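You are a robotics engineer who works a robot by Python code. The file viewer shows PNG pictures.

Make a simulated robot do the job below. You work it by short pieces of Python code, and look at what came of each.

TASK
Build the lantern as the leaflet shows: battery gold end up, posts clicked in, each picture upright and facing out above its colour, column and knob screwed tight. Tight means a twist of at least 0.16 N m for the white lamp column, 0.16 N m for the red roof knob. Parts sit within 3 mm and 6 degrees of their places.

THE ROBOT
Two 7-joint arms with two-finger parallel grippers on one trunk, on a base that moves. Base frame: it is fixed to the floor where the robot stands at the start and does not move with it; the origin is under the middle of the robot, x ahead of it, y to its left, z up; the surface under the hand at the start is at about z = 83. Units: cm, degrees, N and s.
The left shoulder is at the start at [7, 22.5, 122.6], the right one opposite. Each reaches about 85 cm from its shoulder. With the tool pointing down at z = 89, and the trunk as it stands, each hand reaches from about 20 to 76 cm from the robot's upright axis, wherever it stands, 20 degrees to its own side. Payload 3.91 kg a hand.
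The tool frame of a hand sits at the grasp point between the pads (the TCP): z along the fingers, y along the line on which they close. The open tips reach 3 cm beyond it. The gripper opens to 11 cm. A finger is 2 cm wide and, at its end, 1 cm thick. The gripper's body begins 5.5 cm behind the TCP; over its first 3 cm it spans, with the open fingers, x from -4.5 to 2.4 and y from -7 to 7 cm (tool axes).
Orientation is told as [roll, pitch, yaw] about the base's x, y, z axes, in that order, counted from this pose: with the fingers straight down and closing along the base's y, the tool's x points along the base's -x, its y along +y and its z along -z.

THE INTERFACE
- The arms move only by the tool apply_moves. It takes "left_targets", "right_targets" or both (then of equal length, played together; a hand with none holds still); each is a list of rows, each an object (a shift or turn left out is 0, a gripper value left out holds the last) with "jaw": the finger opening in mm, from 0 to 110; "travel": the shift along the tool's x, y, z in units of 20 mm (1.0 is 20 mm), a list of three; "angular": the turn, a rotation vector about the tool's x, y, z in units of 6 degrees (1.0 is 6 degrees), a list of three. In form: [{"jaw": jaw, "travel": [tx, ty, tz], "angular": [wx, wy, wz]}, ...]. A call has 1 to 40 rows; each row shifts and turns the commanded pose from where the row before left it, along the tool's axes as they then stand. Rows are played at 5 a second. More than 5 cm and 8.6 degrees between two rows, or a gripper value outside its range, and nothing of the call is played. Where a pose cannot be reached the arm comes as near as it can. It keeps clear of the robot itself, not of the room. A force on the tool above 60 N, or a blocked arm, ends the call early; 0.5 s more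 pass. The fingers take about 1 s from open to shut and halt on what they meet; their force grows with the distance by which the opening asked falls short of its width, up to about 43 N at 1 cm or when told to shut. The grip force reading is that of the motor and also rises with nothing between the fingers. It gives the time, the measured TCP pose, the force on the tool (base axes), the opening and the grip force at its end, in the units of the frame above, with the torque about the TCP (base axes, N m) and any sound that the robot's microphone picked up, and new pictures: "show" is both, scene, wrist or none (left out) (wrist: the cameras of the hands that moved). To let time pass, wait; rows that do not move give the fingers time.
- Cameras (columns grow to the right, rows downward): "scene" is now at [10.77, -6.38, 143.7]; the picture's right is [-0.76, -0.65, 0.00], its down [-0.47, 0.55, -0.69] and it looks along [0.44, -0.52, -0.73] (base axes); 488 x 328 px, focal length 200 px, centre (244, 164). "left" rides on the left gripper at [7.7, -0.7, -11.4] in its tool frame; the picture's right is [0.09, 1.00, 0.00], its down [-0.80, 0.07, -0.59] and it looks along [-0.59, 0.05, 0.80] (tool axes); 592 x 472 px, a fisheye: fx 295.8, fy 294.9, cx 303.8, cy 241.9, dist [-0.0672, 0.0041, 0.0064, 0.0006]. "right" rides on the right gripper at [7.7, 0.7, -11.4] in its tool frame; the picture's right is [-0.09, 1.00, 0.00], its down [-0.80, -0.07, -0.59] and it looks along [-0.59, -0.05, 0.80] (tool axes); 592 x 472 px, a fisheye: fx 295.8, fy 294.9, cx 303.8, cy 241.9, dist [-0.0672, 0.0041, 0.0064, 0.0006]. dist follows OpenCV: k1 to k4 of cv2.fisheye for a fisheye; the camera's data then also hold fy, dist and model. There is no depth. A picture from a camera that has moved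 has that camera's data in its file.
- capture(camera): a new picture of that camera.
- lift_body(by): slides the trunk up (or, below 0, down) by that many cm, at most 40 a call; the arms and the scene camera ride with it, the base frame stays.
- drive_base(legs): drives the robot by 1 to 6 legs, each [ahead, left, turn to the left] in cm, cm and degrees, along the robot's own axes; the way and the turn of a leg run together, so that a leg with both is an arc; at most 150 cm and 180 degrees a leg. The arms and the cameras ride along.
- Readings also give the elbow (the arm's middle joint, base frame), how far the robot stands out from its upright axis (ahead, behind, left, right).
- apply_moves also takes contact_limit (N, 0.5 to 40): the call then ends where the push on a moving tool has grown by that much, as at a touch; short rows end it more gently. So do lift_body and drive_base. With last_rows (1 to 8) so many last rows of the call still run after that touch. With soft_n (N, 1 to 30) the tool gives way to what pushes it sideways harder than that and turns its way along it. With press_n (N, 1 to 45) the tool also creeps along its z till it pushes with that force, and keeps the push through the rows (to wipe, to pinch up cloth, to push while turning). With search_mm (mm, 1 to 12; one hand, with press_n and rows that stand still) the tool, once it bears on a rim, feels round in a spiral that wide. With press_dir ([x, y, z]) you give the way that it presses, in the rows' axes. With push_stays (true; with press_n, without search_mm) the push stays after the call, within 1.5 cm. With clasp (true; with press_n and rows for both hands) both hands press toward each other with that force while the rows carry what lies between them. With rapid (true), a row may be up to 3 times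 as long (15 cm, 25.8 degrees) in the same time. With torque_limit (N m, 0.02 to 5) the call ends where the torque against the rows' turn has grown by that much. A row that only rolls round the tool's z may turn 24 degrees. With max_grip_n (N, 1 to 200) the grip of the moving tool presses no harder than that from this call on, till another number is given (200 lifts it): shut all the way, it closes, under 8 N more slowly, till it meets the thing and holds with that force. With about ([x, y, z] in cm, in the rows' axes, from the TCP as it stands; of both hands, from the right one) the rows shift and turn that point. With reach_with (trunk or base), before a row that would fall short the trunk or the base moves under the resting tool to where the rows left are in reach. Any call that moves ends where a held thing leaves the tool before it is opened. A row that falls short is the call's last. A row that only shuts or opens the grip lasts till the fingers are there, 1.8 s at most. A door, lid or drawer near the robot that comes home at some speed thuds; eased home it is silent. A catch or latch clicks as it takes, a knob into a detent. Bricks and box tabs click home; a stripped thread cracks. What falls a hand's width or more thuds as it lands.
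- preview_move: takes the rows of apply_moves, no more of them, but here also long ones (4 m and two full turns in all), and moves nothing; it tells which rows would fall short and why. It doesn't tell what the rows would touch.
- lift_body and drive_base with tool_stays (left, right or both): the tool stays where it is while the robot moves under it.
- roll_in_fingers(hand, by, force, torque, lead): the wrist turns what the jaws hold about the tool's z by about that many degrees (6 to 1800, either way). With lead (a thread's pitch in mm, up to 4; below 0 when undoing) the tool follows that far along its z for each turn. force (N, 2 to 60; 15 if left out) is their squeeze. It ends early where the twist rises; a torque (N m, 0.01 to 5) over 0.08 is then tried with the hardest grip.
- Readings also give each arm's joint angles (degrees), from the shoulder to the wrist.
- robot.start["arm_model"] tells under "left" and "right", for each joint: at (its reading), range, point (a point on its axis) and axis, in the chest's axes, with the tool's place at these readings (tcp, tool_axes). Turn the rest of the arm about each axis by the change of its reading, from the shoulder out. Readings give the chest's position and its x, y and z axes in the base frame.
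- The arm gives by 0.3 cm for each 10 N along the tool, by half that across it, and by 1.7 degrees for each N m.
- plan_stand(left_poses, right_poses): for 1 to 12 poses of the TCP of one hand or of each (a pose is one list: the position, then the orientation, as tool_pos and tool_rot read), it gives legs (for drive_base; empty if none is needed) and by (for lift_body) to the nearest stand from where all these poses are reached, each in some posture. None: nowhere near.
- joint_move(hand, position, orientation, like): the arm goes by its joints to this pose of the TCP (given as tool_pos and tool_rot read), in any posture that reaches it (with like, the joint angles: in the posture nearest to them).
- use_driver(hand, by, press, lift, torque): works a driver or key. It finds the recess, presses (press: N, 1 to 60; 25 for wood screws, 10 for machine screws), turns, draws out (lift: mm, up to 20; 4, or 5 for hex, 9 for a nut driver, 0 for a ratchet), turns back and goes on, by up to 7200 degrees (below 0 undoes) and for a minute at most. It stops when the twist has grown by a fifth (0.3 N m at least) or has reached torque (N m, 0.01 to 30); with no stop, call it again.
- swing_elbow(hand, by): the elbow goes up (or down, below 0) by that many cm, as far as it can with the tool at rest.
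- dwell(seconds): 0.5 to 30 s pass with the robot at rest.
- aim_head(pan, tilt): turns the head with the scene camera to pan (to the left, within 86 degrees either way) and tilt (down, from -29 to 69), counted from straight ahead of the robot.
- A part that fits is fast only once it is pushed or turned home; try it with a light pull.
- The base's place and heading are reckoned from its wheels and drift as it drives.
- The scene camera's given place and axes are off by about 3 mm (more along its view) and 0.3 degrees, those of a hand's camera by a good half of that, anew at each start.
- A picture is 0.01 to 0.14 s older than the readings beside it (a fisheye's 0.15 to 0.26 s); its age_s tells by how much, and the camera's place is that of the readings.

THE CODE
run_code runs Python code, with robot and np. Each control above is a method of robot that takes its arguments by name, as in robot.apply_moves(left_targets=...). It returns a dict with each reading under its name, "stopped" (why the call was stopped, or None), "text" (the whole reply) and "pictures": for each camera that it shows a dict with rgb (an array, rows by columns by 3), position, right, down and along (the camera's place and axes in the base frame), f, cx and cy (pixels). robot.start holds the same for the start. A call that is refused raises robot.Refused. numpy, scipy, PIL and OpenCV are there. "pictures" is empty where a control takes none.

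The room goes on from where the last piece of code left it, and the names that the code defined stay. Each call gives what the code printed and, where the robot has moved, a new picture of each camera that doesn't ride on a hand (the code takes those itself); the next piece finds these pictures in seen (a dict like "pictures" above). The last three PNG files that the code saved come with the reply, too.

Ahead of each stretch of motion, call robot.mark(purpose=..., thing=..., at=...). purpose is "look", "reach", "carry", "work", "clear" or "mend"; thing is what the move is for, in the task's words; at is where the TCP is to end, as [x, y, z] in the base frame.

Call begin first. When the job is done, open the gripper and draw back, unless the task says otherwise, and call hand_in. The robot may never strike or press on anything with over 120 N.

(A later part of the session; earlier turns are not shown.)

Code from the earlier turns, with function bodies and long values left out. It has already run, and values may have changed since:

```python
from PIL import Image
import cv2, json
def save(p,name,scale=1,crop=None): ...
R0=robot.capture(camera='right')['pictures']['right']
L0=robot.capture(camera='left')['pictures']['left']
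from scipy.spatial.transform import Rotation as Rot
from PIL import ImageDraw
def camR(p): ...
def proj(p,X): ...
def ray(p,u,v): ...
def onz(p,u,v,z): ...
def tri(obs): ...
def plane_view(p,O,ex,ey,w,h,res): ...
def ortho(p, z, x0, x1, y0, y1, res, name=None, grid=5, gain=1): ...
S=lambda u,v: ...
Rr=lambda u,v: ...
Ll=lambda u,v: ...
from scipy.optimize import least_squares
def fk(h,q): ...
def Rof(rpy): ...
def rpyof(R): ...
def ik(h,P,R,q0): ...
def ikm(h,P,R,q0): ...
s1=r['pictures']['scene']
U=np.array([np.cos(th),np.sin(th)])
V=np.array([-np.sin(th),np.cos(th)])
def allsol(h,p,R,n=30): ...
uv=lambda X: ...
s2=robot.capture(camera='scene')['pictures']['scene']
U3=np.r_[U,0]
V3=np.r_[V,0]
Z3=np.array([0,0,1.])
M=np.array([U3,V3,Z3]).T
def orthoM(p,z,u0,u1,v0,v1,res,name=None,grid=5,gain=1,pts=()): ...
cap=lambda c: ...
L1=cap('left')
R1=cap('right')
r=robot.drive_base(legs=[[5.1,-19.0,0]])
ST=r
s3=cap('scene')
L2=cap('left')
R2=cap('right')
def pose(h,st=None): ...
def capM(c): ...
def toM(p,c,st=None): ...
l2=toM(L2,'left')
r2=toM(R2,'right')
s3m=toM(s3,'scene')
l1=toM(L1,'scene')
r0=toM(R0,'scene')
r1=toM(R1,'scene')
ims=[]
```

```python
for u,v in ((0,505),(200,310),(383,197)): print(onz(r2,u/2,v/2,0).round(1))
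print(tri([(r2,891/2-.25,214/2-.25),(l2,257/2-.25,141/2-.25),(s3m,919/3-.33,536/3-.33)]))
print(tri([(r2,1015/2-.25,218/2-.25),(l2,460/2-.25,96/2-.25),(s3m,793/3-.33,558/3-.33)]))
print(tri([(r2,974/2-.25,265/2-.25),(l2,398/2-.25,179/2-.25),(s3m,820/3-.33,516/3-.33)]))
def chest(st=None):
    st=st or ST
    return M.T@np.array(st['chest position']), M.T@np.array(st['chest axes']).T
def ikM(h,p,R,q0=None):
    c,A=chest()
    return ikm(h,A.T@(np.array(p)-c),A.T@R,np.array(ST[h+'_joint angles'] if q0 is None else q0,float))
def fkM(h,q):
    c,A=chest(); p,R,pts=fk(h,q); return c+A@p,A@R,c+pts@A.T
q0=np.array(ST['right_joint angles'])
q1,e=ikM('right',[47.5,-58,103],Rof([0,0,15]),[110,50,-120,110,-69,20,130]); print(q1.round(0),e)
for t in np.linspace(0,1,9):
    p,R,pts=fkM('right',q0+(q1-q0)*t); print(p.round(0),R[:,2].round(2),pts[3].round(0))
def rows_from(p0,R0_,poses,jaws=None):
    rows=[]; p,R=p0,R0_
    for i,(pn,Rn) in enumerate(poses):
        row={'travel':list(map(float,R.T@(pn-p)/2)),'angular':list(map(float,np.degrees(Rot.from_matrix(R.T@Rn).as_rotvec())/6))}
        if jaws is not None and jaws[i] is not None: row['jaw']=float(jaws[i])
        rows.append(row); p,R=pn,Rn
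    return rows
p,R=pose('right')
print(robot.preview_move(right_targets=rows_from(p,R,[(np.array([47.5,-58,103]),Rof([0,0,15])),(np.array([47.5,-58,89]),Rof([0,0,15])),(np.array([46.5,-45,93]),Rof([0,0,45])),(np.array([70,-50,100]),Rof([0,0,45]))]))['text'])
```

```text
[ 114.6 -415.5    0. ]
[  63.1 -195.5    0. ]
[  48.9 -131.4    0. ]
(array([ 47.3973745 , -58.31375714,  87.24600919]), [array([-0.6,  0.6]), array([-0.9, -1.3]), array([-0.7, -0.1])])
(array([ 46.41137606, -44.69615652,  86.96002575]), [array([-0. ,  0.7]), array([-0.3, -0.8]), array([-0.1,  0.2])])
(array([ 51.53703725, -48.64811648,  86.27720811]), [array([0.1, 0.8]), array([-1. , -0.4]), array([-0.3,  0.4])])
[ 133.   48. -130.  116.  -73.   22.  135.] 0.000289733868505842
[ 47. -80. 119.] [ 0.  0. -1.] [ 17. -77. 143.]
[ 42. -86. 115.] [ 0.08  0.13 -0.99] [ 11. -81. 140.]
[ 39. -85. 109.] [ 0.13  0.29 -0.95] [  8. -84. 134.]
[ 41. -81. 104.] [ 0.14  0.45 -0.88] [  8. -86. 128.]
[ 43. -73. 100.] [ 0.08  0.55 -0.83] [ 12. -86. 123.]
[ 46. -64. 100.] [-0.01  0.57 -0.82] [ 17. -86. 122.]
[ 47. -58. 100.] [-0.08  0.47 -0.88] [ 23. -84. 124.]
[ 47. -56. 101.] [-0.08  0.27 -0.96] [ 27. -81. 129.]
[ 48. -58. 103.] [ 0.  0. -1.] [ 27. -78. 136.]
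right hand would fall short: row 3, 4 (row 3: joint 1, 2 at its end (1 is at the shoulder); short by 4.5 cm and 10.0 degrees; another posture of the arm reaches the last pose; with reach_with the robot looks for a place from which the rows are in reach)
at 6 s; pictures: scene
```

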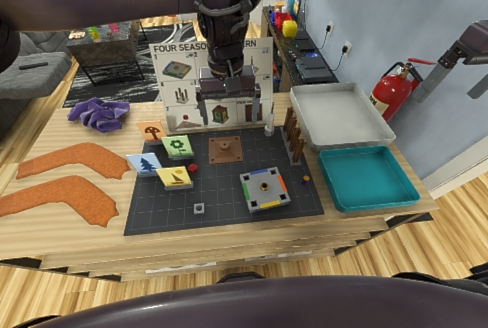

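```python
def mark(purpose,thing,at): robot.mark(purpose=purpose,thing=thing,at=[round(float(x),1) for x in M@np.array(at,float)])
def rep(r,hs=('left','right')):
    global ST
    ST=r
    for h in hs:
        p,R=pose(h,r)
        print(h,'p',p.round(2),'rpy',rpyof(R).round(1),'F',(M.T@np.array(r[h+'_wrist_force'])).round(1),'T',(M.T@np.array(r[h+'_moment'])).round(2),'gap',r[h+'_finger_gap'],'gf',r[h+'_gripper_force'],'q',np.round(r[h+'_joint angles']).astype(int))
    std=('clock','left_','right_','trunk travel','robot x','stands out','chest ','head pan')
    ex=[l for l in r['text'].split('\n') if not l.startswith(std)]
    print('t',r['clock'],'stopped:',r['stopped'],ex)
tp=np.array([47,-58.3,105]); tR=Rof([0,0,15])
mark('reach','battery',tp)
r=robot.joint_move(hand='right',position=list(map(float,M@tp)),orientation=list(map(float,rpyof(M@tR))),like=[133,48,-125,116,-70,24,135])
rep(r)
r3=capM('right'); l3=capM('left'); save(r3,'a.png',2)
```

```text
left p [ 55.73 -35.74 109.06] rpy [ 0.2  0.1 -0.8] F [ 0.  -0.3  1.1] T [-0.02  0.   -0.01] gap 10.99 gf 0.0 q [ 119    4 -107   75  -84   31  159]
right p [ 46.77 -58.28 104.96] rpy [ 0.2  0.  15.1] F [-0.5 -0.5 -0.3] T [ 0.    0.   -0.04] gap 10.99 gf 0.1 q [ 137   50 -129  118  -75   24  136]
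t 12.3 stopped: None []
at 12 s; pictures: scene, a.png
```

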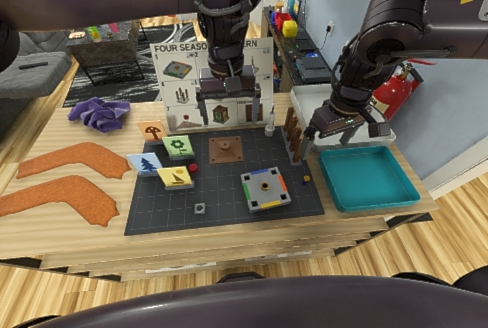

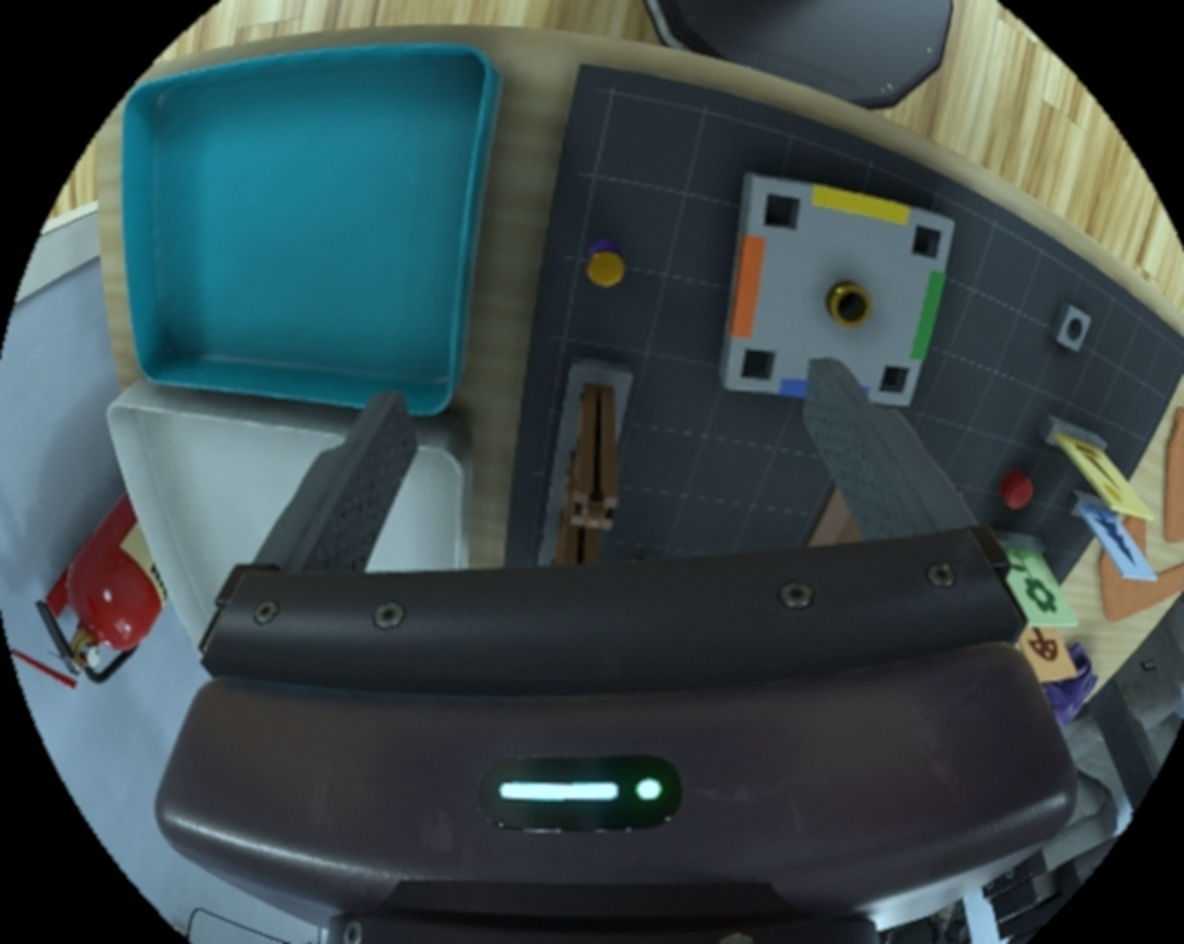

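```python
def zoom(p,x0,y0,w,h,s,gain=1.,step=10,pts=(),gamma=1):
    a=p['rgb'].astype(np.float32)
    xs=(x0+np.arange(int(w*s))/s).astype(np.float32); ys=(y0+np.arange(int(h*s))/s).astype(np.float32)
    im=cv2.remap(a,*np.meshgrid(xs,ys),cv2.INTER_CUBIC)
    im=Image.fromarray((np.clip(im*gain/255,0,1)**gamma*255).astype(np.uint8)); d=ImageDraw.Draw(im)
    if step:
      for x in np.arange(np.ceil(x0/step)*step,x0+w,step):
        d.text(((x-x0)*s-8,1),'%d'%x,fill=(255,255,0))
        for y in np.arange(np.ceil(y0/step)*step,y0+h,step):
            a_,b_=(x-x0)*s,(y-y0)*s; d.line([a_-2,b_,a_+2,b_],fill=(255,0,255)); d.line([a_,b_-2,a_,b_+2],fill=(255,0,255))
      for y in np.arange(np.ceil(y0/step)*step,y0+h,step): d.text((1,(y-y0)*s-5),'%d'%y,fill=(255,255,0))
    for q in pts:
        q=np.atleast_2d(q); xy=[((u-x0)*s,(v-y0)*s) for u,v in q]
        if len(xy)==1: d.ellipse([xy[0][0]-2,xy[0][1]-2,xy[0][0]+2,xy[0][1]+2],outline=(255,0,0))
        else: d.line(xy,fill=(0,255,0))
    return np.array(im)
def sv(name,*rows): Image.fromarray(np.vstack([np.hstack(r) for r in rows])).save(name)
sv('a.png',[zoom(r2,170,185,50,50,10,1.4),zoom(r2,390,170,50,50,10,1.4)],[zoom(r3,170,185,50,50,10,1.4),zoom(r0,390,170,50,50,10,1.4)])
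l0=toM(L0,'scene')
sv('b.png',[zoom(l0,170,170,50,50,10,1.4),zoom(l0,385,185,50,50,10,1.4)],[zoom(l1,170,170,50,50,10,1.4),zoom(l1,385,185,50,50,10,1.4)])
sv('c.png',[zoom(r3,265,180,60,110,9,1.6),zoom(r3,350,80,80,110,9,1.6)])
```

```text
at 12 s; pictures: a.png, b.png, c.png
```

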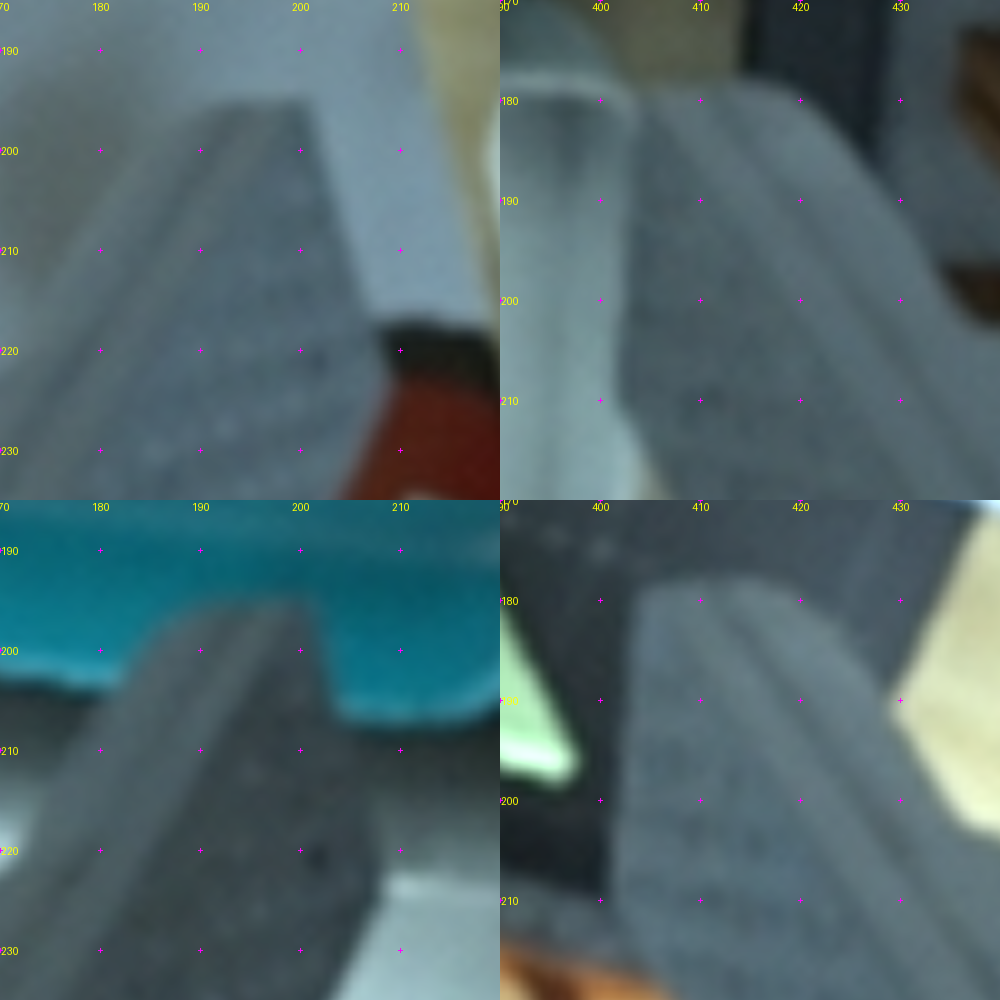

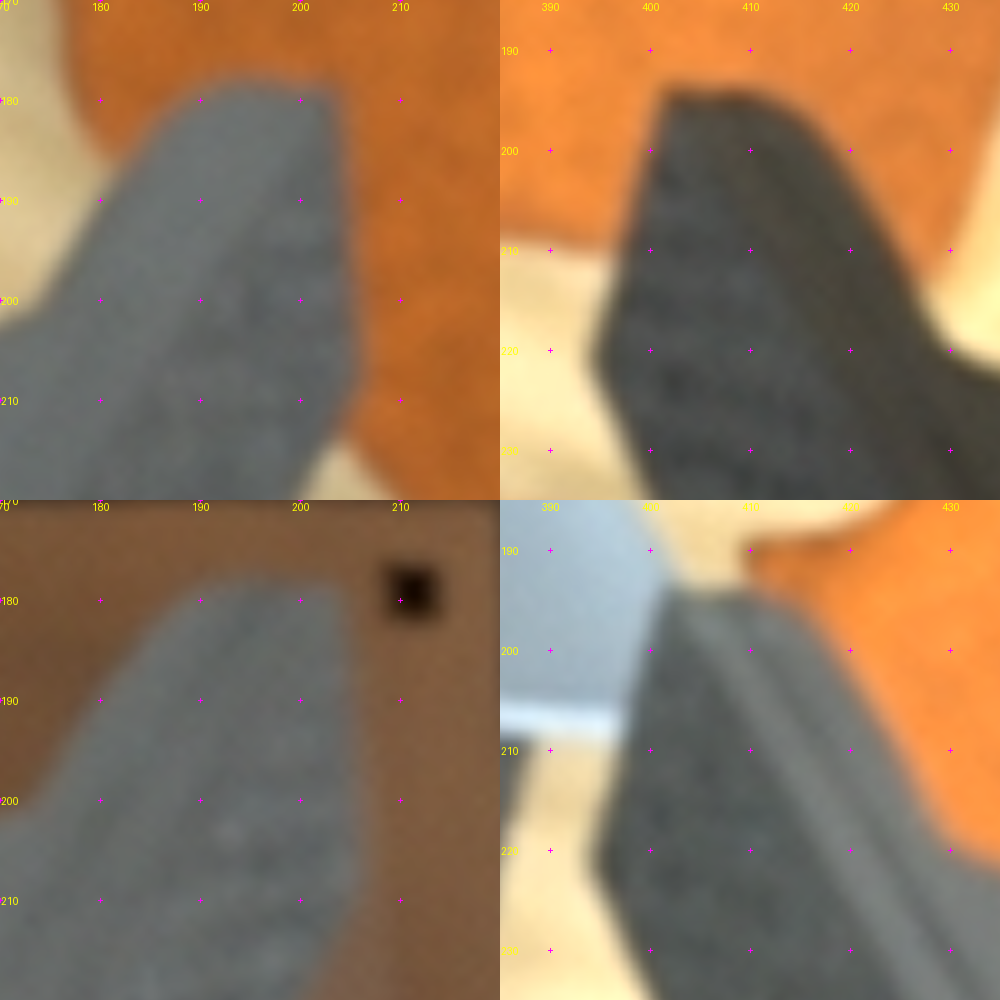

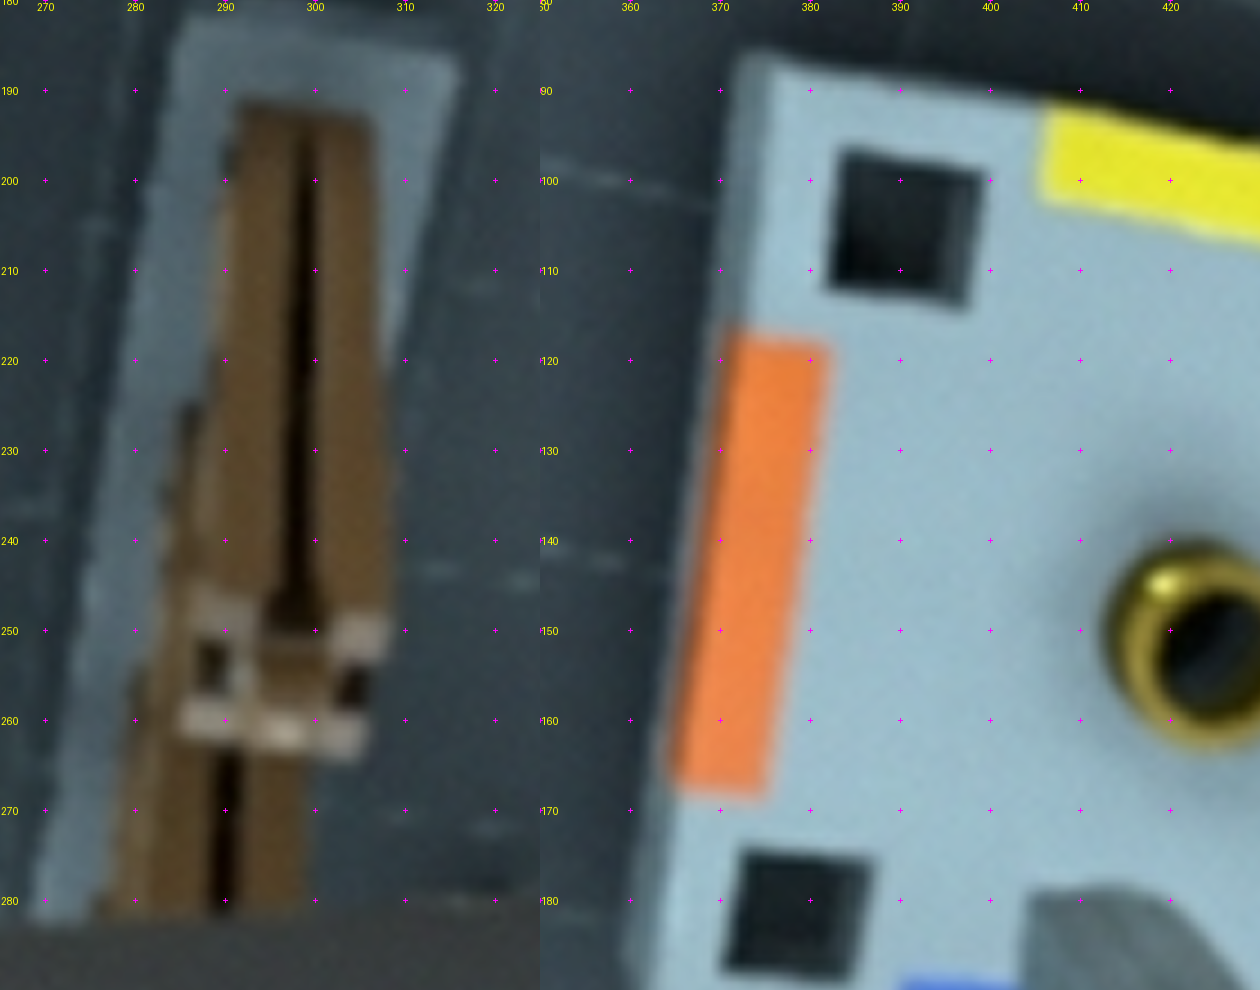

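```python
for p in (l2,l3,r2,r3): print((p['tR'].T@(p['position']-p['tp'])).round(2),p['position'].round(2),p['tp'].round(2))
print(np.abs(l2['rgb'].astype(float)-l3['rgb']).mean())
a=cv2.cvtColor(l2['rgb'],cv2.COLOR_RGB2GRAY)[10:170,170:450].astype(np.float32); b=cv2.cvtColor(l3['rgb'],cv2.COLOR_RGB2GRAY)[10:170,170:450].astype(np.float32)
print(cv2.findTransformECC(a,b,np.eye(2,3,dtype=np.float32),cv2.MOTION_TRANSLATION)[1], proj(l3,[48,-36,84])-proj(l2,[48,-36,84]))
sv('a.png',[zoom(r3,x-12,y-12,24,24,12,1.6,5) for x,y in ((132,305),(194,307),(398,297),(470,288))],[zoom(l3,x-12,y-12,24,24,12,1.6,5) for x,y in ((143,280),(211,288),(403,299),(464,298))])
```

```text
[  7.76  -0.69 -11.51] [ 48.01 -36.4  120.66] [ 55.74 -35.76 109.13]
[  7.74  -0.54 -11.75] [ 48.01 -36.21 120.82] [ 55.73 -35.74 109.06]
[  7.73   0.61 -11.46] [ 39.84 -79.64 129.72] [ 47.54 -80.3  118.24]
[  7.56   0.5  -11.6 ] [ 39.35 -59.81 116.56] [ 46.77 -58.28 104.96]
2.837896291418537
[[ 1.          0.         -0.80729717]
 [ 0.          1.         -0.00741786]] [-1.66191397 -0.65428662]
at 12 s; pictures: a.png
```

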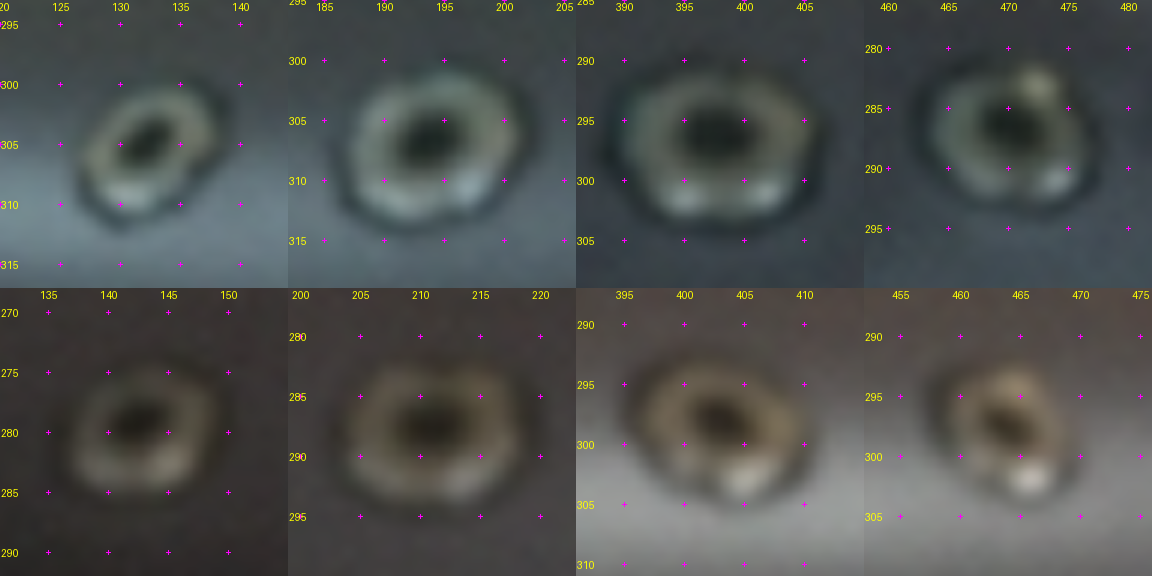

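```python
for i in range(3):
    r=robot.capture(camera='right'); p=toM(r['pictures']['right'],'right'); print(p['position'].round(2),p['along'].round(4), np.abs(p['rgb'].astype(float)-r3['rgb']).mean())
    p=capM('left'); print(p['position'].round(2),p['along'].round(4))
print(r['text'],r['taken'])
print(l2['along'],l3['along'])
```

```text
[ 39.35 -59.81 116.56] [ 0.5849  0.1069 -0.804 ] 7.139554941594136
[ 48.01 -36.21 120.82] [ 0.5914  0.0475 -0.805 ]
[ 39.35 -59.81 116.56] [ 0.5849  0.1069 -0.804 ] 1.1408421132997404
[ 48.01 -36.21 120.82] [ 0.5914  0.0475 -0.805 ]
[ 39.35 -59.81 116.56] [ 0.5849  0.1069 -0.804 ] 1.8005766624675523
[ 48.01 -36.21 120.82] [ 0.5914  0.0475 -0.805 ]
taken 
[ 0.58976182  0.04654029 -0.8062    ] [ 0.59142283  0.04754579 -0.805     ]
at 12 s; pictures: none, as the robot has not moved
```

```python
ortho(l3,83.5,36,76,-64,-8,20,'a.png',grid=5,gain=2.2); ortho(r3,83.5,36,76,-64,-8,20,'b.png',grid=5,gain=2.2)
```

```text
at 12 s; pictures: a.png, b.png
```

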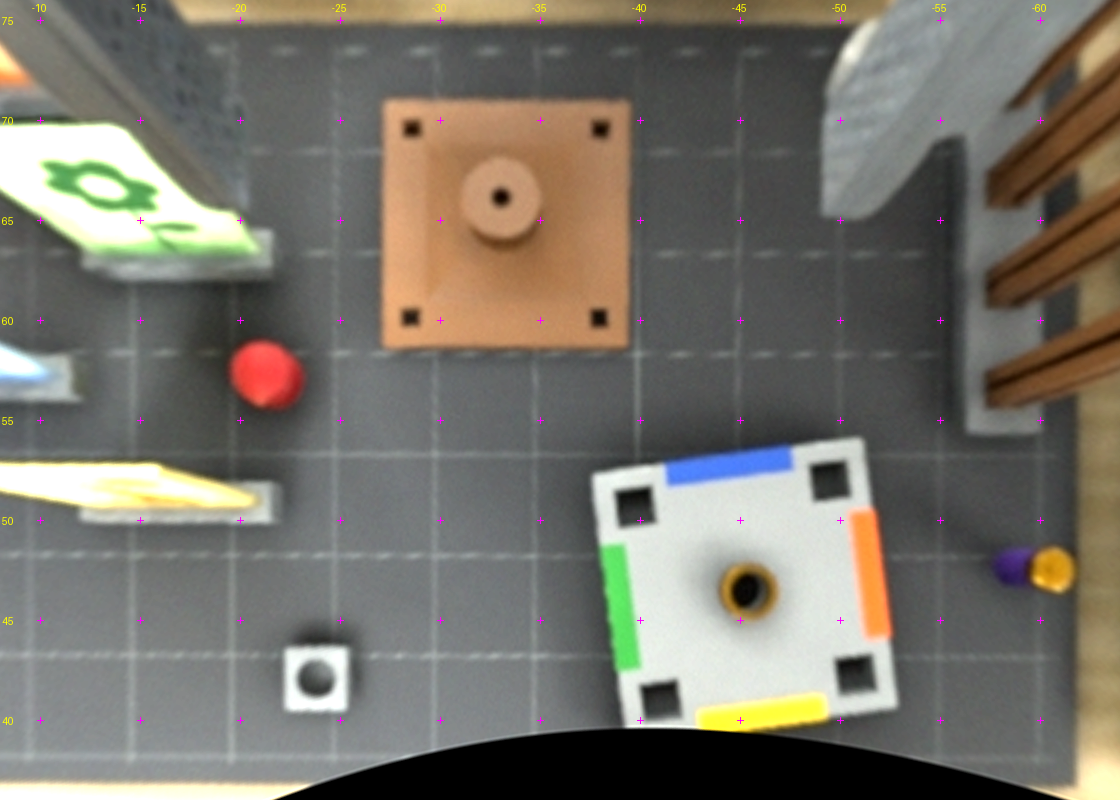

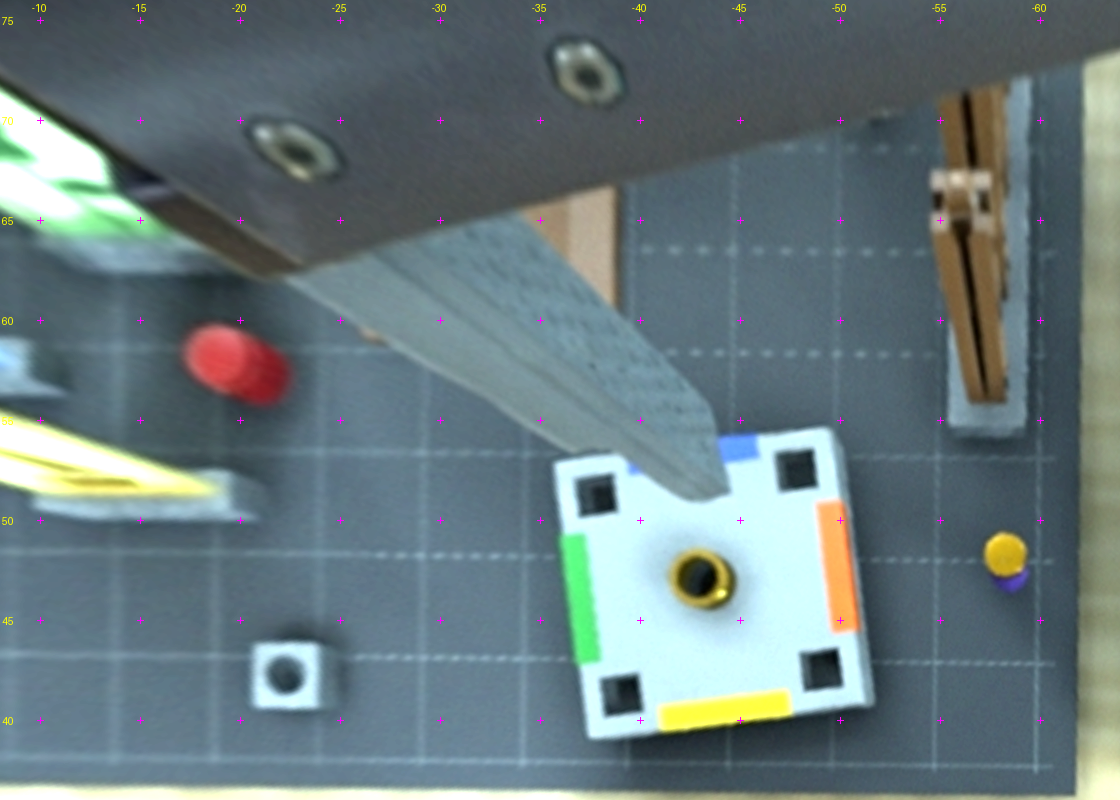

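```python
from scipy.ndimage import gaussian_filter1d, label
import time
NOM={}
for c,p,y in (('left',l3,-0.7),('right',r3,0.7)):
    ps=(l2,l3) if c=='left' else (r2,r3)
    NOM[c]=(np.array([7.7,y,-11.43]),Rot.from_matrix([(camR(q)@q['tR']).T for q in ps]).mean().as_matrix())
G=dict(u=38.0,v=-60.0,a=0.0,z=83.6)   # grid
def gaxes(a): a=np.radians(a); return np.array([np.cos(a),np.sin(a),0]),np.array([-np.sin(a),np.cos(a),0])
def samp(p,X):
    uv_=proj(p,X).astype(np.float32)
    return cv2.remap(p['rgb'].astype(np.float32),uv_[...,0],uv_[...,1],cv2.INTER_CUBIC),uv_
def gridobs(p,w=1.2):
    eu,ev=gaxes(G['a']); O=np.array([G['u'],G['v'],G['z']]); out=[]
    t=np.linspace(-1.7,1.7,35); s=np.linspace(-w,w,61)
    for ax,(ea,eb,na,nb) in enumerate(((eu,ev,8,11),(ev,eu,12,7))):
        for i in range(na):
            for j in range(nb):
                C=O+5*i*ea+(5*j+2.5)*eb
                if (C-p['position'])@p['along']<=0: continue
                im,uv_=samp(p,C+s[None,:,None]*ea+t[:,None,None]*eb)
                if uv_.min()<3 or uv_[...,0].max()>p['rgb'].shape[1]-3 or uv_[...,1].max()>p['rgb'].shape[0]-3: continue
                if p['cam']!='scene' and uv_[...,1].max()>262: continue
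                g=im.mean(2); m=im.mean((0,1))
                if g.mean()>100 or g.mean()<20 or m[0]>m[2]*1.1: continue
                pr=g.mean(0); side=np.abs(s)>w*0.7; bg=np.polyval(np.polyfit(s[side],pr[side],1),s); d=gaussian_filter1d(pr-bg,1.5)
                k=d.argmax()
                if d[k]<0.05*g.mean() or abs(s[k])>w*0.7 or d[k]>0.6*g.mean(): continue
                far=np.abs(s-s[k])>0.4
                if np.abs(d[far]).max()>0.35*d[k] or (g-bg)[:,far].std()>0.06*g.mean(): continue
                ww=np.clip(d-0.4*d[k],0,None); s0_=(ww*s).sum()/ww.sum()
                q=proj(p,C+s0_*ea); sc=np.linalg.norm(proj(p,C+(s0_+0.1)*ea)-q)*10
                if sc<3: continue
                out.append((ax,i,q[0],q[1],sc))
    return np.array(out).reshape(-1,5)
def darkblob(p,X,half=1.5,frac=0.65,it=2):
    X=np.array(X,float); s=np.linspace(-half,half,91)
    for k in range(it):
        im,_=samp(p,X+s[:,None,None]*np.array([1,0,0.])+s[None,:,None]*np.array([0,1,0.])); g=im.mean(2)
        hi=np.percentile(g,75); lo=np.percentile(g,3); m=g<lo+(hi-lo)*frac
        lb,n=label(m); cnt=np.bincount(lb[30:61,30:61].ravel(),minlength=n+1); cnt[0]=0; m=lb==cnt.argmax()
        ii,jj=np.nonzero(m); X=X+[s[ii].mean(),s[jj].mean(),0]
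    ok=not(m[0].any() or m[-1].any() or m[:,0].any() or m[:,-1].any())
    return X,proj(p,X),np.sqrt(m.sum())*(s[1]-s[0]),ok
def rays_cam(p,u,v):
    u=np.atleast_1d(u);v=np.atleast_1d(v)
    x=(u-p['cx'])/p['f']; y=(v-p['cy'])/p['fy']; td=np.hypot(x,y); th=td.copy(); k=p['dist']
    for i in range(20): th=td/(1+k[0]*th**2+k[1]*th**4+k[2]*th**6+k[3]*th**8)
    return np.stack([x/td*np.sin(th),y/td*np.sin(th),np.cos(th)],-1)
SOCK=dict(FR=(51.6,-48.6),FL=(50.4,-39.6),NR=(42.6,-49.8),NL=(41.4,-40.8))
ROOF=dict(rFR=(68.9,-37.9),rFL=(68.9,-28.8),rNR=(59.8,-37.9),rNL=(59.8,-28.8))
PICS={}
def addpic(n,p,pts=None,loose=False):
    p['raw']=p.get('raw',(p['position'].copy(),camR(p).T.copy())); p['loose']=loose
    p['grid']=gridobs(p); p['gr']=rays_cam(p,p['grid'][:,2],p['grid'][:,3]); p['pts']=pts or {}; PICS[n]=p
    print(n,len(p['grid']),'grid obs')
l1['cam']='left'; r0['cam']='right'; r1['cam']='right'
for n,p,lo in (('l2',l2,0),('l3',l3,0),('r2',r2,0),('r3',r3,0),('l1',l1,1),('r0',r0,1),('r1',r1,1)):
    addpic(n,p,loose=lo)
    for k,(a,b) in SOCK.items():
        X,q,sz,ok=darkblob(p,[a,b,86.1],1.5)
        if ok and 1.6<sz<2.1: p['pts'][k]=q
        print('  ',k,X.round(2),round(sz,2),ok,end='')
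    print()
    for k,(a,b) in ROOF.items():
        X,q,sz,ok=darkblob(p,[a,b,84.6],1.0,0.5)
        if ok and 0.6<sz<1.1: p['pts'][k]=q
        print('  ',k,X.round(2),round(sz,2),ok,end='')
    print()
```

```text
l2 53 grid obs
   FR [ 51.63 -48.61  86.1 ] 1.82 True   FL [ 50.41 -39.59  86.1 ] 1.79 True   NR [ 42.63 -49.79  86.1 ] 1.78 True   NL [ 41.43 -40.76  86.1 ] 1.73 True
   rFR [ 68.77 -38.05  84.6 ] 0.77 True   rFL [ 68.74 -28.98  84.6 ] 0.8 True   rNR [ 59.64 -37.99  84.6 ] 0.79 True   rNL [ 59.67 -28.88  84.6 ] 0.79 True
l3 52 grid obs
   FR [ 51.72 -48.55  86.1 ] 1.81 True   FL [ 50.5 -39.5  86.1] 1.8 True   NR [ 42.7  -49.75  86.1 ] 1.78 True   NL [ 41.49 -40.69  86.1 ] 1.74 True
   rFR [ 68.92 -37.96  84.6 ] 0.78 True   rFL [ 68.94 -28.82  84.6 ] 0.79 True   rNR [ 59.76 -37.88  84.6 ] 0.78 True   rNL [ 59.79 -28.74  84.6 ] 0.8 True
r2 27 grid obs
   FR [ 51.52 -48.62  86.1 ] 1.82 True   FL [ 50.34 -39.46  86.1 ] 1.8 True   NR [ 42.35 -49.77  86.1 ] 1.8 True   NL [ 41.21 -40.64  86.1 ] 1.81 True
   rFR [ 69.04 -37.94  84.6 ] 0.82 True   rFL [ 69.07 -28.67  84.6 ] 0.87 True   rNR [ 59.79 -37.79  84.6 ] 0.85 True   rNL [ 59.85 -28.53  84.6 ] 0.84 True
r3 33 grid obs
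   FR [ 51.49 -48.74  86.1 ] 1.87 True   FL [ 50.32 -39.53  86.1 ] 1.84 True   NR [ 42.28 -49.9   86.1 ] 1.84 True   NL [ 41.11 -40.71  86.1 ] 1.83 True
   rFR [ 68.73 -37.81  84.6 ] 1.9 False   rFL [ 68.54 -29.07  84.6 ] 0.77 False   rNR [ 60.47 -37.86  84.6 ] 0.92 False   rNL [ 59.93 -28.93  84.6 ] 0.25 True
l1 43 grid obs
   FR [ 51.77 -48.77  86.1 ] 1.78 True   FL [ 50.58 -39.71  86.1 ] 1.81 True   NR [ 42.76 -49.95  86.1 ] 1.77 True   NL [ 41.57 -40.89  86.1 ] 1.78 True
   rFR [ 68.77 -38.35  84.6 ] 1.19 False   rFL [ 69.02 -29.07  84.6 ] 0.76 True   rNR [ 59.84 -38.19  84.6 ] 0.76 True   rNL [ 59.91 -28.99  84.6 ] 0.76 True
r0 63 grid obs
   FR [ 51.68 -48.87  86.1 ] 1.84 True   FL [ 50.46 -39.71  86.1 ] 1.83 True   NR [ 42.55 -50.08  86.1 ] 1.82 True   NL [ 40.57 -40.99  86.1 ] 2.46 False
   rFR [ 69.01 -38.18  84.6 ] 0.77 True   rFL [ 69.05 -28.98  84.6 ] 0.78 True   rNR [ 59.79 -38.08  84.6 ] 0.78 True   rNL [ 59.83 -28.91  84.6 ] 0.8 True
r1 36 grid obs
   FR [ 51.72 -48.89  86.1 ] 1.83 True   FL [ 50.56 -39.72  86.1 ] 1.82 True   NR [ 42.53 -50.08  86.1 ] 1.79 True   NL [ 41.37 -40.86  86.1 ] 1.84 True
   rFR [ 68.48 -38.16  84.6 ] 1.24 False   rFL [ 69.08 -28.65  84.6 ] 0.59 True   rNR [ 59.97 -38.09  84.6 ] 0.81 True   rNL [ 60.13 -28.79  84.6 ] 0.83 True
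at 12 s; pictures: none, as the robot has not moved
```

```python
GRIP={'right':dict(tp=((201.0,194.5),(403.5,178.8)),tm=((208.8,222.5),(401.0,209.0)),so=((132.5,305.2),(470.2,287.0)),si=((193.8,306.9),(397.8,296.7))),
      'left':dict(tp=((204.0,178.4),(401.3,193.6)),tm=((206.6,208.5),(393.9,221.2)),so=((142.6,279.6),(464.2,298.5)),si=((210.9,287.8),(402.9,298.2)))}
rv=lambda w:Rot.from_rotvec(np.radians(w)).as_matrix()
SG={'FR':(1,-1),'FL':(1,1),'NR':(-1,-1),'NL':(-1,1)}
def sq(b,k,side):
    eu,ev=gaxes(b[3]); return np.array(b[:3])+side/2*(SG[k][0]*eu+SG[k][1]*ev)
PAR=dict(left=np.zeros(6),right=np.zeros(6),grid=np.array([38,-60,83.6,0,5.]),base=np.array([46.5,-44.7,86.1,7.4]),roof=np.array([64.3,-33.4,84.6,0]),side=np.array([9.1]),tip=np.array([2.8,1.0]),so=np.array([2.,4,-6]),si=np.array([2.,2.5,-6]))
FREE={}
def bundle(names=None,verbose=True):
    names=names or list(PICS)
    keys=['left','right','grid','base','roof','side','tip','so','si']+[k for k in PAR if k.startswith('base') and k!='base']+['P'+n for n in names]+['X'+k for k in FREE]
    for n in names: PAR.setdefault('P'+n,np.zeros(6))
    for k in FREE: PAR.setdefault('X'+k,np.array(FREE[k],float))
    idx={};o=0
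    for k in keys: idx[k]=slice(o,o+len(PAR[k])); o+=len(PAR[k])
    def campose(n,x):
        p=PICS[n]; c=x[idx[p['cam']]]; d=x[idx['P'+n]]; p0,Rc=p['raw']; Rt=Rc@NOM[p['cam']][1].T
        return p0+d[:3]+Rt@c[:3], rv(d[3:])@Rt@rv(c[3:])@NOM[p['cam']][1], Rt
    def res(x,split=False):
        out={}
        g=x[idx['grid']]; eu,ev=gaxes(g[3])
        for c in ('left','right'):
            m=x[idx[c]]; out['pr'+c]=np.r_[m[:3]/0.17,m[3:]/0.2]
            Rc=rv(m[3:])@NOM[c][1]; cam=dict(l3,position=NOM[c][0]+m[:3],right=Rc[:,0],down=Rc[:,1],along=Rc[:,2])
            tz,tx=x[idx['tip']]; e=[]
            for k,X in (('tp',[tx,5.495,tz]),('tm',[-tx,5.495,tz]),('so',x[idx['so']]),('si',x[idx['si']])):
                X=np.array(X); e.append((proj(cam,[X*[1,-1,1],X])-GRIP[c][k]).ravel()/0.5)
            for X,q in GRIPX.get(c,[]): e.append((proj(cam,[X[0]*tx,X[1],tz])-q)/0.6)
            out['g'+c]=np.concatenate(e)
        out['misc']=np.array([(g[4]-5)/0.01,(x[idx['tip']][1]-1)/0.05])
        for n in names:
            p=PICS[n]; pos,Rc,Rt=campose(n,x); d=x[idx['P'+n]]
            if p['loose']: out['p'+n]=np.r_[d[:3]/[0.3,0.3,0.08],d[3:]/[0.08,0.08,0.3]]
            else: out['p'+n]=np.r_[d[:3]/0.07,d[3:]/0.08,(p['raw'][0]+d[:3]-rv(d[3:])@Rt@NOM[p['cam']][0]-p['tp'])/0.07]
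            if len(p['grid']):
                D=p['gr']@Rc.T; X=pos+D*((g[2]-pos[2])/D[:,2])[:,None]-g[:3]; ax=p['grid'][:,0]
                out['G'+n]=(np.where(ax==0,X@eu,X@ev)-g[4]*p['grid'][:,1])*p['grid'][:,4]/0.3
            cam=dict(p,position=pos,right=Rc[:,0],down=Rc[:,1],along=Rc[:,2]); Xs=[];qs=[]
            for k,q in p['pts'].items():
                if k in SG: X=sq(x[idx[p.get('bkey','base')]],k,x[idx['side']][0])
                elif k[1:] in SG and k[0]=='r': X=sq(x[idx['roof']],k[1:],x[idx['side']][0])
                else: X=x[idx['X'+k]]
                Xs.append(X);qs.append(q)
            if Xs: out['F'+n]=(proj(cam,Xs)-qs).ravel()/0.35
        return out if split else np.concatenate(list(out.values()))
    s=least_squares(res,np.concatenate([PAR[k] for k in keys]),loss='soft_l1',f_scale=2,max_nfev=25)
    sd=np.sqrt(np.diag(np.linalg.pinv(s.jac.T@s.jac)))
    for k in keys:
        PAR[k]=s.x[idx[k]]
        if verbose and (k[0]!='P' or k[1:] in names[-4:]): print(k,PAR[k].round(2),'+-',sd[idx[k]].round(2))
    if verbose: print({k:round(float(np.sqrt((v**2).mean())),1) for k,v in res(s.x,True).items()})
    for n in names:
        pos,Rc,_=campose(n,s.x); PICS[n].update(position=pos,right=Rc[:,0],down=Rc[:,1],along=Rc[:,2])
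    g=PAR['grid']; G.update(u=g[0],v=g[1],z=g[2],a=g[3])
GRIPX={}
np.set_printoptions(suppress=True,linewidth=160)
t=time.time(); bundle(); print(time.time()-t)
```

```text
left [-0.07  0.08 -0.25 -0.13 -0.06  0.21] +- [0.03 0.02 0.17 0.06 0.06 0.08]
right [-0.28  0.05  0.25  0.05 -0.11 -0.1 ] +- [0.02 0.02 0.17 0.06 0.07 0.07]
grid [ 38.11 -59.64  83.98  -0.46   5.  ] +- [0.05 0.04 0.18 0.07 0.01]
base [ 46.62 -44.65  85.95   7.35] +- [0.04 0.04 0.18 0.12]
roof [ 64.53 -33.37  84.57  -0.59] +- [0.06 0.05 0.18 0.14]
side [9.2] +- [0.02]
tip [2.6  0.94] +- [0.17 0.01]
so [ 2.19  4.63 -6.58] +- [0.13 0.11 0.2 ]
si [ 2.14  2.56 -6.53] +- [0.12 0.06 0.2 ]
Pr3 [ 0.03  0.08 -0.14 -0.   -0.03 -0.02] +- [0.05 0.05 0.04 0.07 0.07 0.06]
Pl1 [-0.09  0.23 -0.04  0.03  0.01  0.05] +- [0.07 0.07 0.04 0.07 0.07 0.07]
Pr0 [-0.17  0.1  -0.01  0.   -0.02 -0.38] +- [0.07 0.07 0.04 0.06 0.07 0.07]
Pr1 [-0.15  0.32 -0.11 -0.03  0.07  0.02] +- [0.08 0.07 0.06 0.07 0.08 0.08]
{'prleft': 0.8, 'gleft': 0.6, 'prright': 1.0, 'gright': 0.4, 'misc': 0.8, 'pl2': 0.6, 'Gl2': 0.6, 'Fl2': 0.4, 'pl3': 1.3, 'Gl3': 0.6, 'Fl3': 0.3, 'pr2': 0.5, 'Gr2': 0.3, 'Fr2': 0.3, 'pr3': 1.4, 'Gr3': 2.8, 'Fr3': 0.5, 'pl1': 0.4, 'Gl1': 0.6, 'Fl1': 0.4, 'pr0': 0.6, 'Gr0': 0.5, 'Fr0': 0.4, 'pr1': 0.8, 'Gr1': 0.7, 'Fr1': 0.3}
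1.5389430522918701
at 12 s; pictures: none, as the robot has not moved
```

```python
def circ(c,r,z=None,n=40):
    a=np.linspace(0,2*np.pi,n); return np.stack([c[0]+r*np.cos(a),c[1]+r*np.sin(a),np.full(n,c[2] if z is None else z)],-1)
def sqr(c,h,z,ang=0,h2=None):
    eu,ev=gaxes(ang); h2=h2 or h; return np.array([np.array([c[0],c[1],z])+h*a*eu+h2*b*ev for a,b in ((1,1),(1,-1),(-1,-1),(-1,1),(1,1))])
def vview(p,c,w,z0,z1,res,gain=1.5,tick=1,dirn=None,gamma=1):
    # vertical plane through c, facing the camera
    d=np.array([c[0],c[1],0])-p['position']*[1,1,0] if dirn is None else np.array([dirn[0],dirn[1],0.]); d/=np.linalg.norm(d); ex=np.cross(d,Z3)
    im=plane_view(p,np.array([c[0],c[1],z1])-ex*w,ex,-Z3,2*w,z1-z0,res)
    im=Image.fromarray((np.clip(im*gain/255.,0,1)**gamma*255).astype(np.uint8)); dr=ImageDraw.Draw(im)
    for z in np.arange(np.ceil(z0),z1,tick):
        dr.text((1,(z1-z)*res-5),'%g'%z,fill=(255,255,0))
        for x in np.arange(-np.floor(w),w+.01,tick):
            a,b=(x+w)*res,(z1-z)*res; dr.line([a-2,b,a+2,b],fill=(255,0,255) if x else (0,255,0)); dr.line([a,b-2,a,b+2],fill=(255,0,255) if x else (0,255,0))
    return np.array(im)
def oview(p,c,w,res,gain=1.5,grid=1): return np.array(ortho(p,c[2],c[0]-w,c[0]+w+1e-6,c[1]-w,c[1]+w+1e-6,res,None,grid,gain))
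sv('a.png',[oview(p,(47.5,-58.3,87.4),2,75) for p in (l3,r2,r3,r0)],[oview(p,(46.6,-44.65,87),2,75) for p in (l3,r2,r3,r0)])
sv('b.png',[vview(p,(70,-50),3,82,102,45) for p in (r0,l1,r1,s3m)])
sv('c.png',[vview(p,(56.1,-57.3),3,82,100,45,2) for p in (r0,l3,r2,r3)])
```

```text
at 12 s; pictures: a.png, b.png, c.png
```

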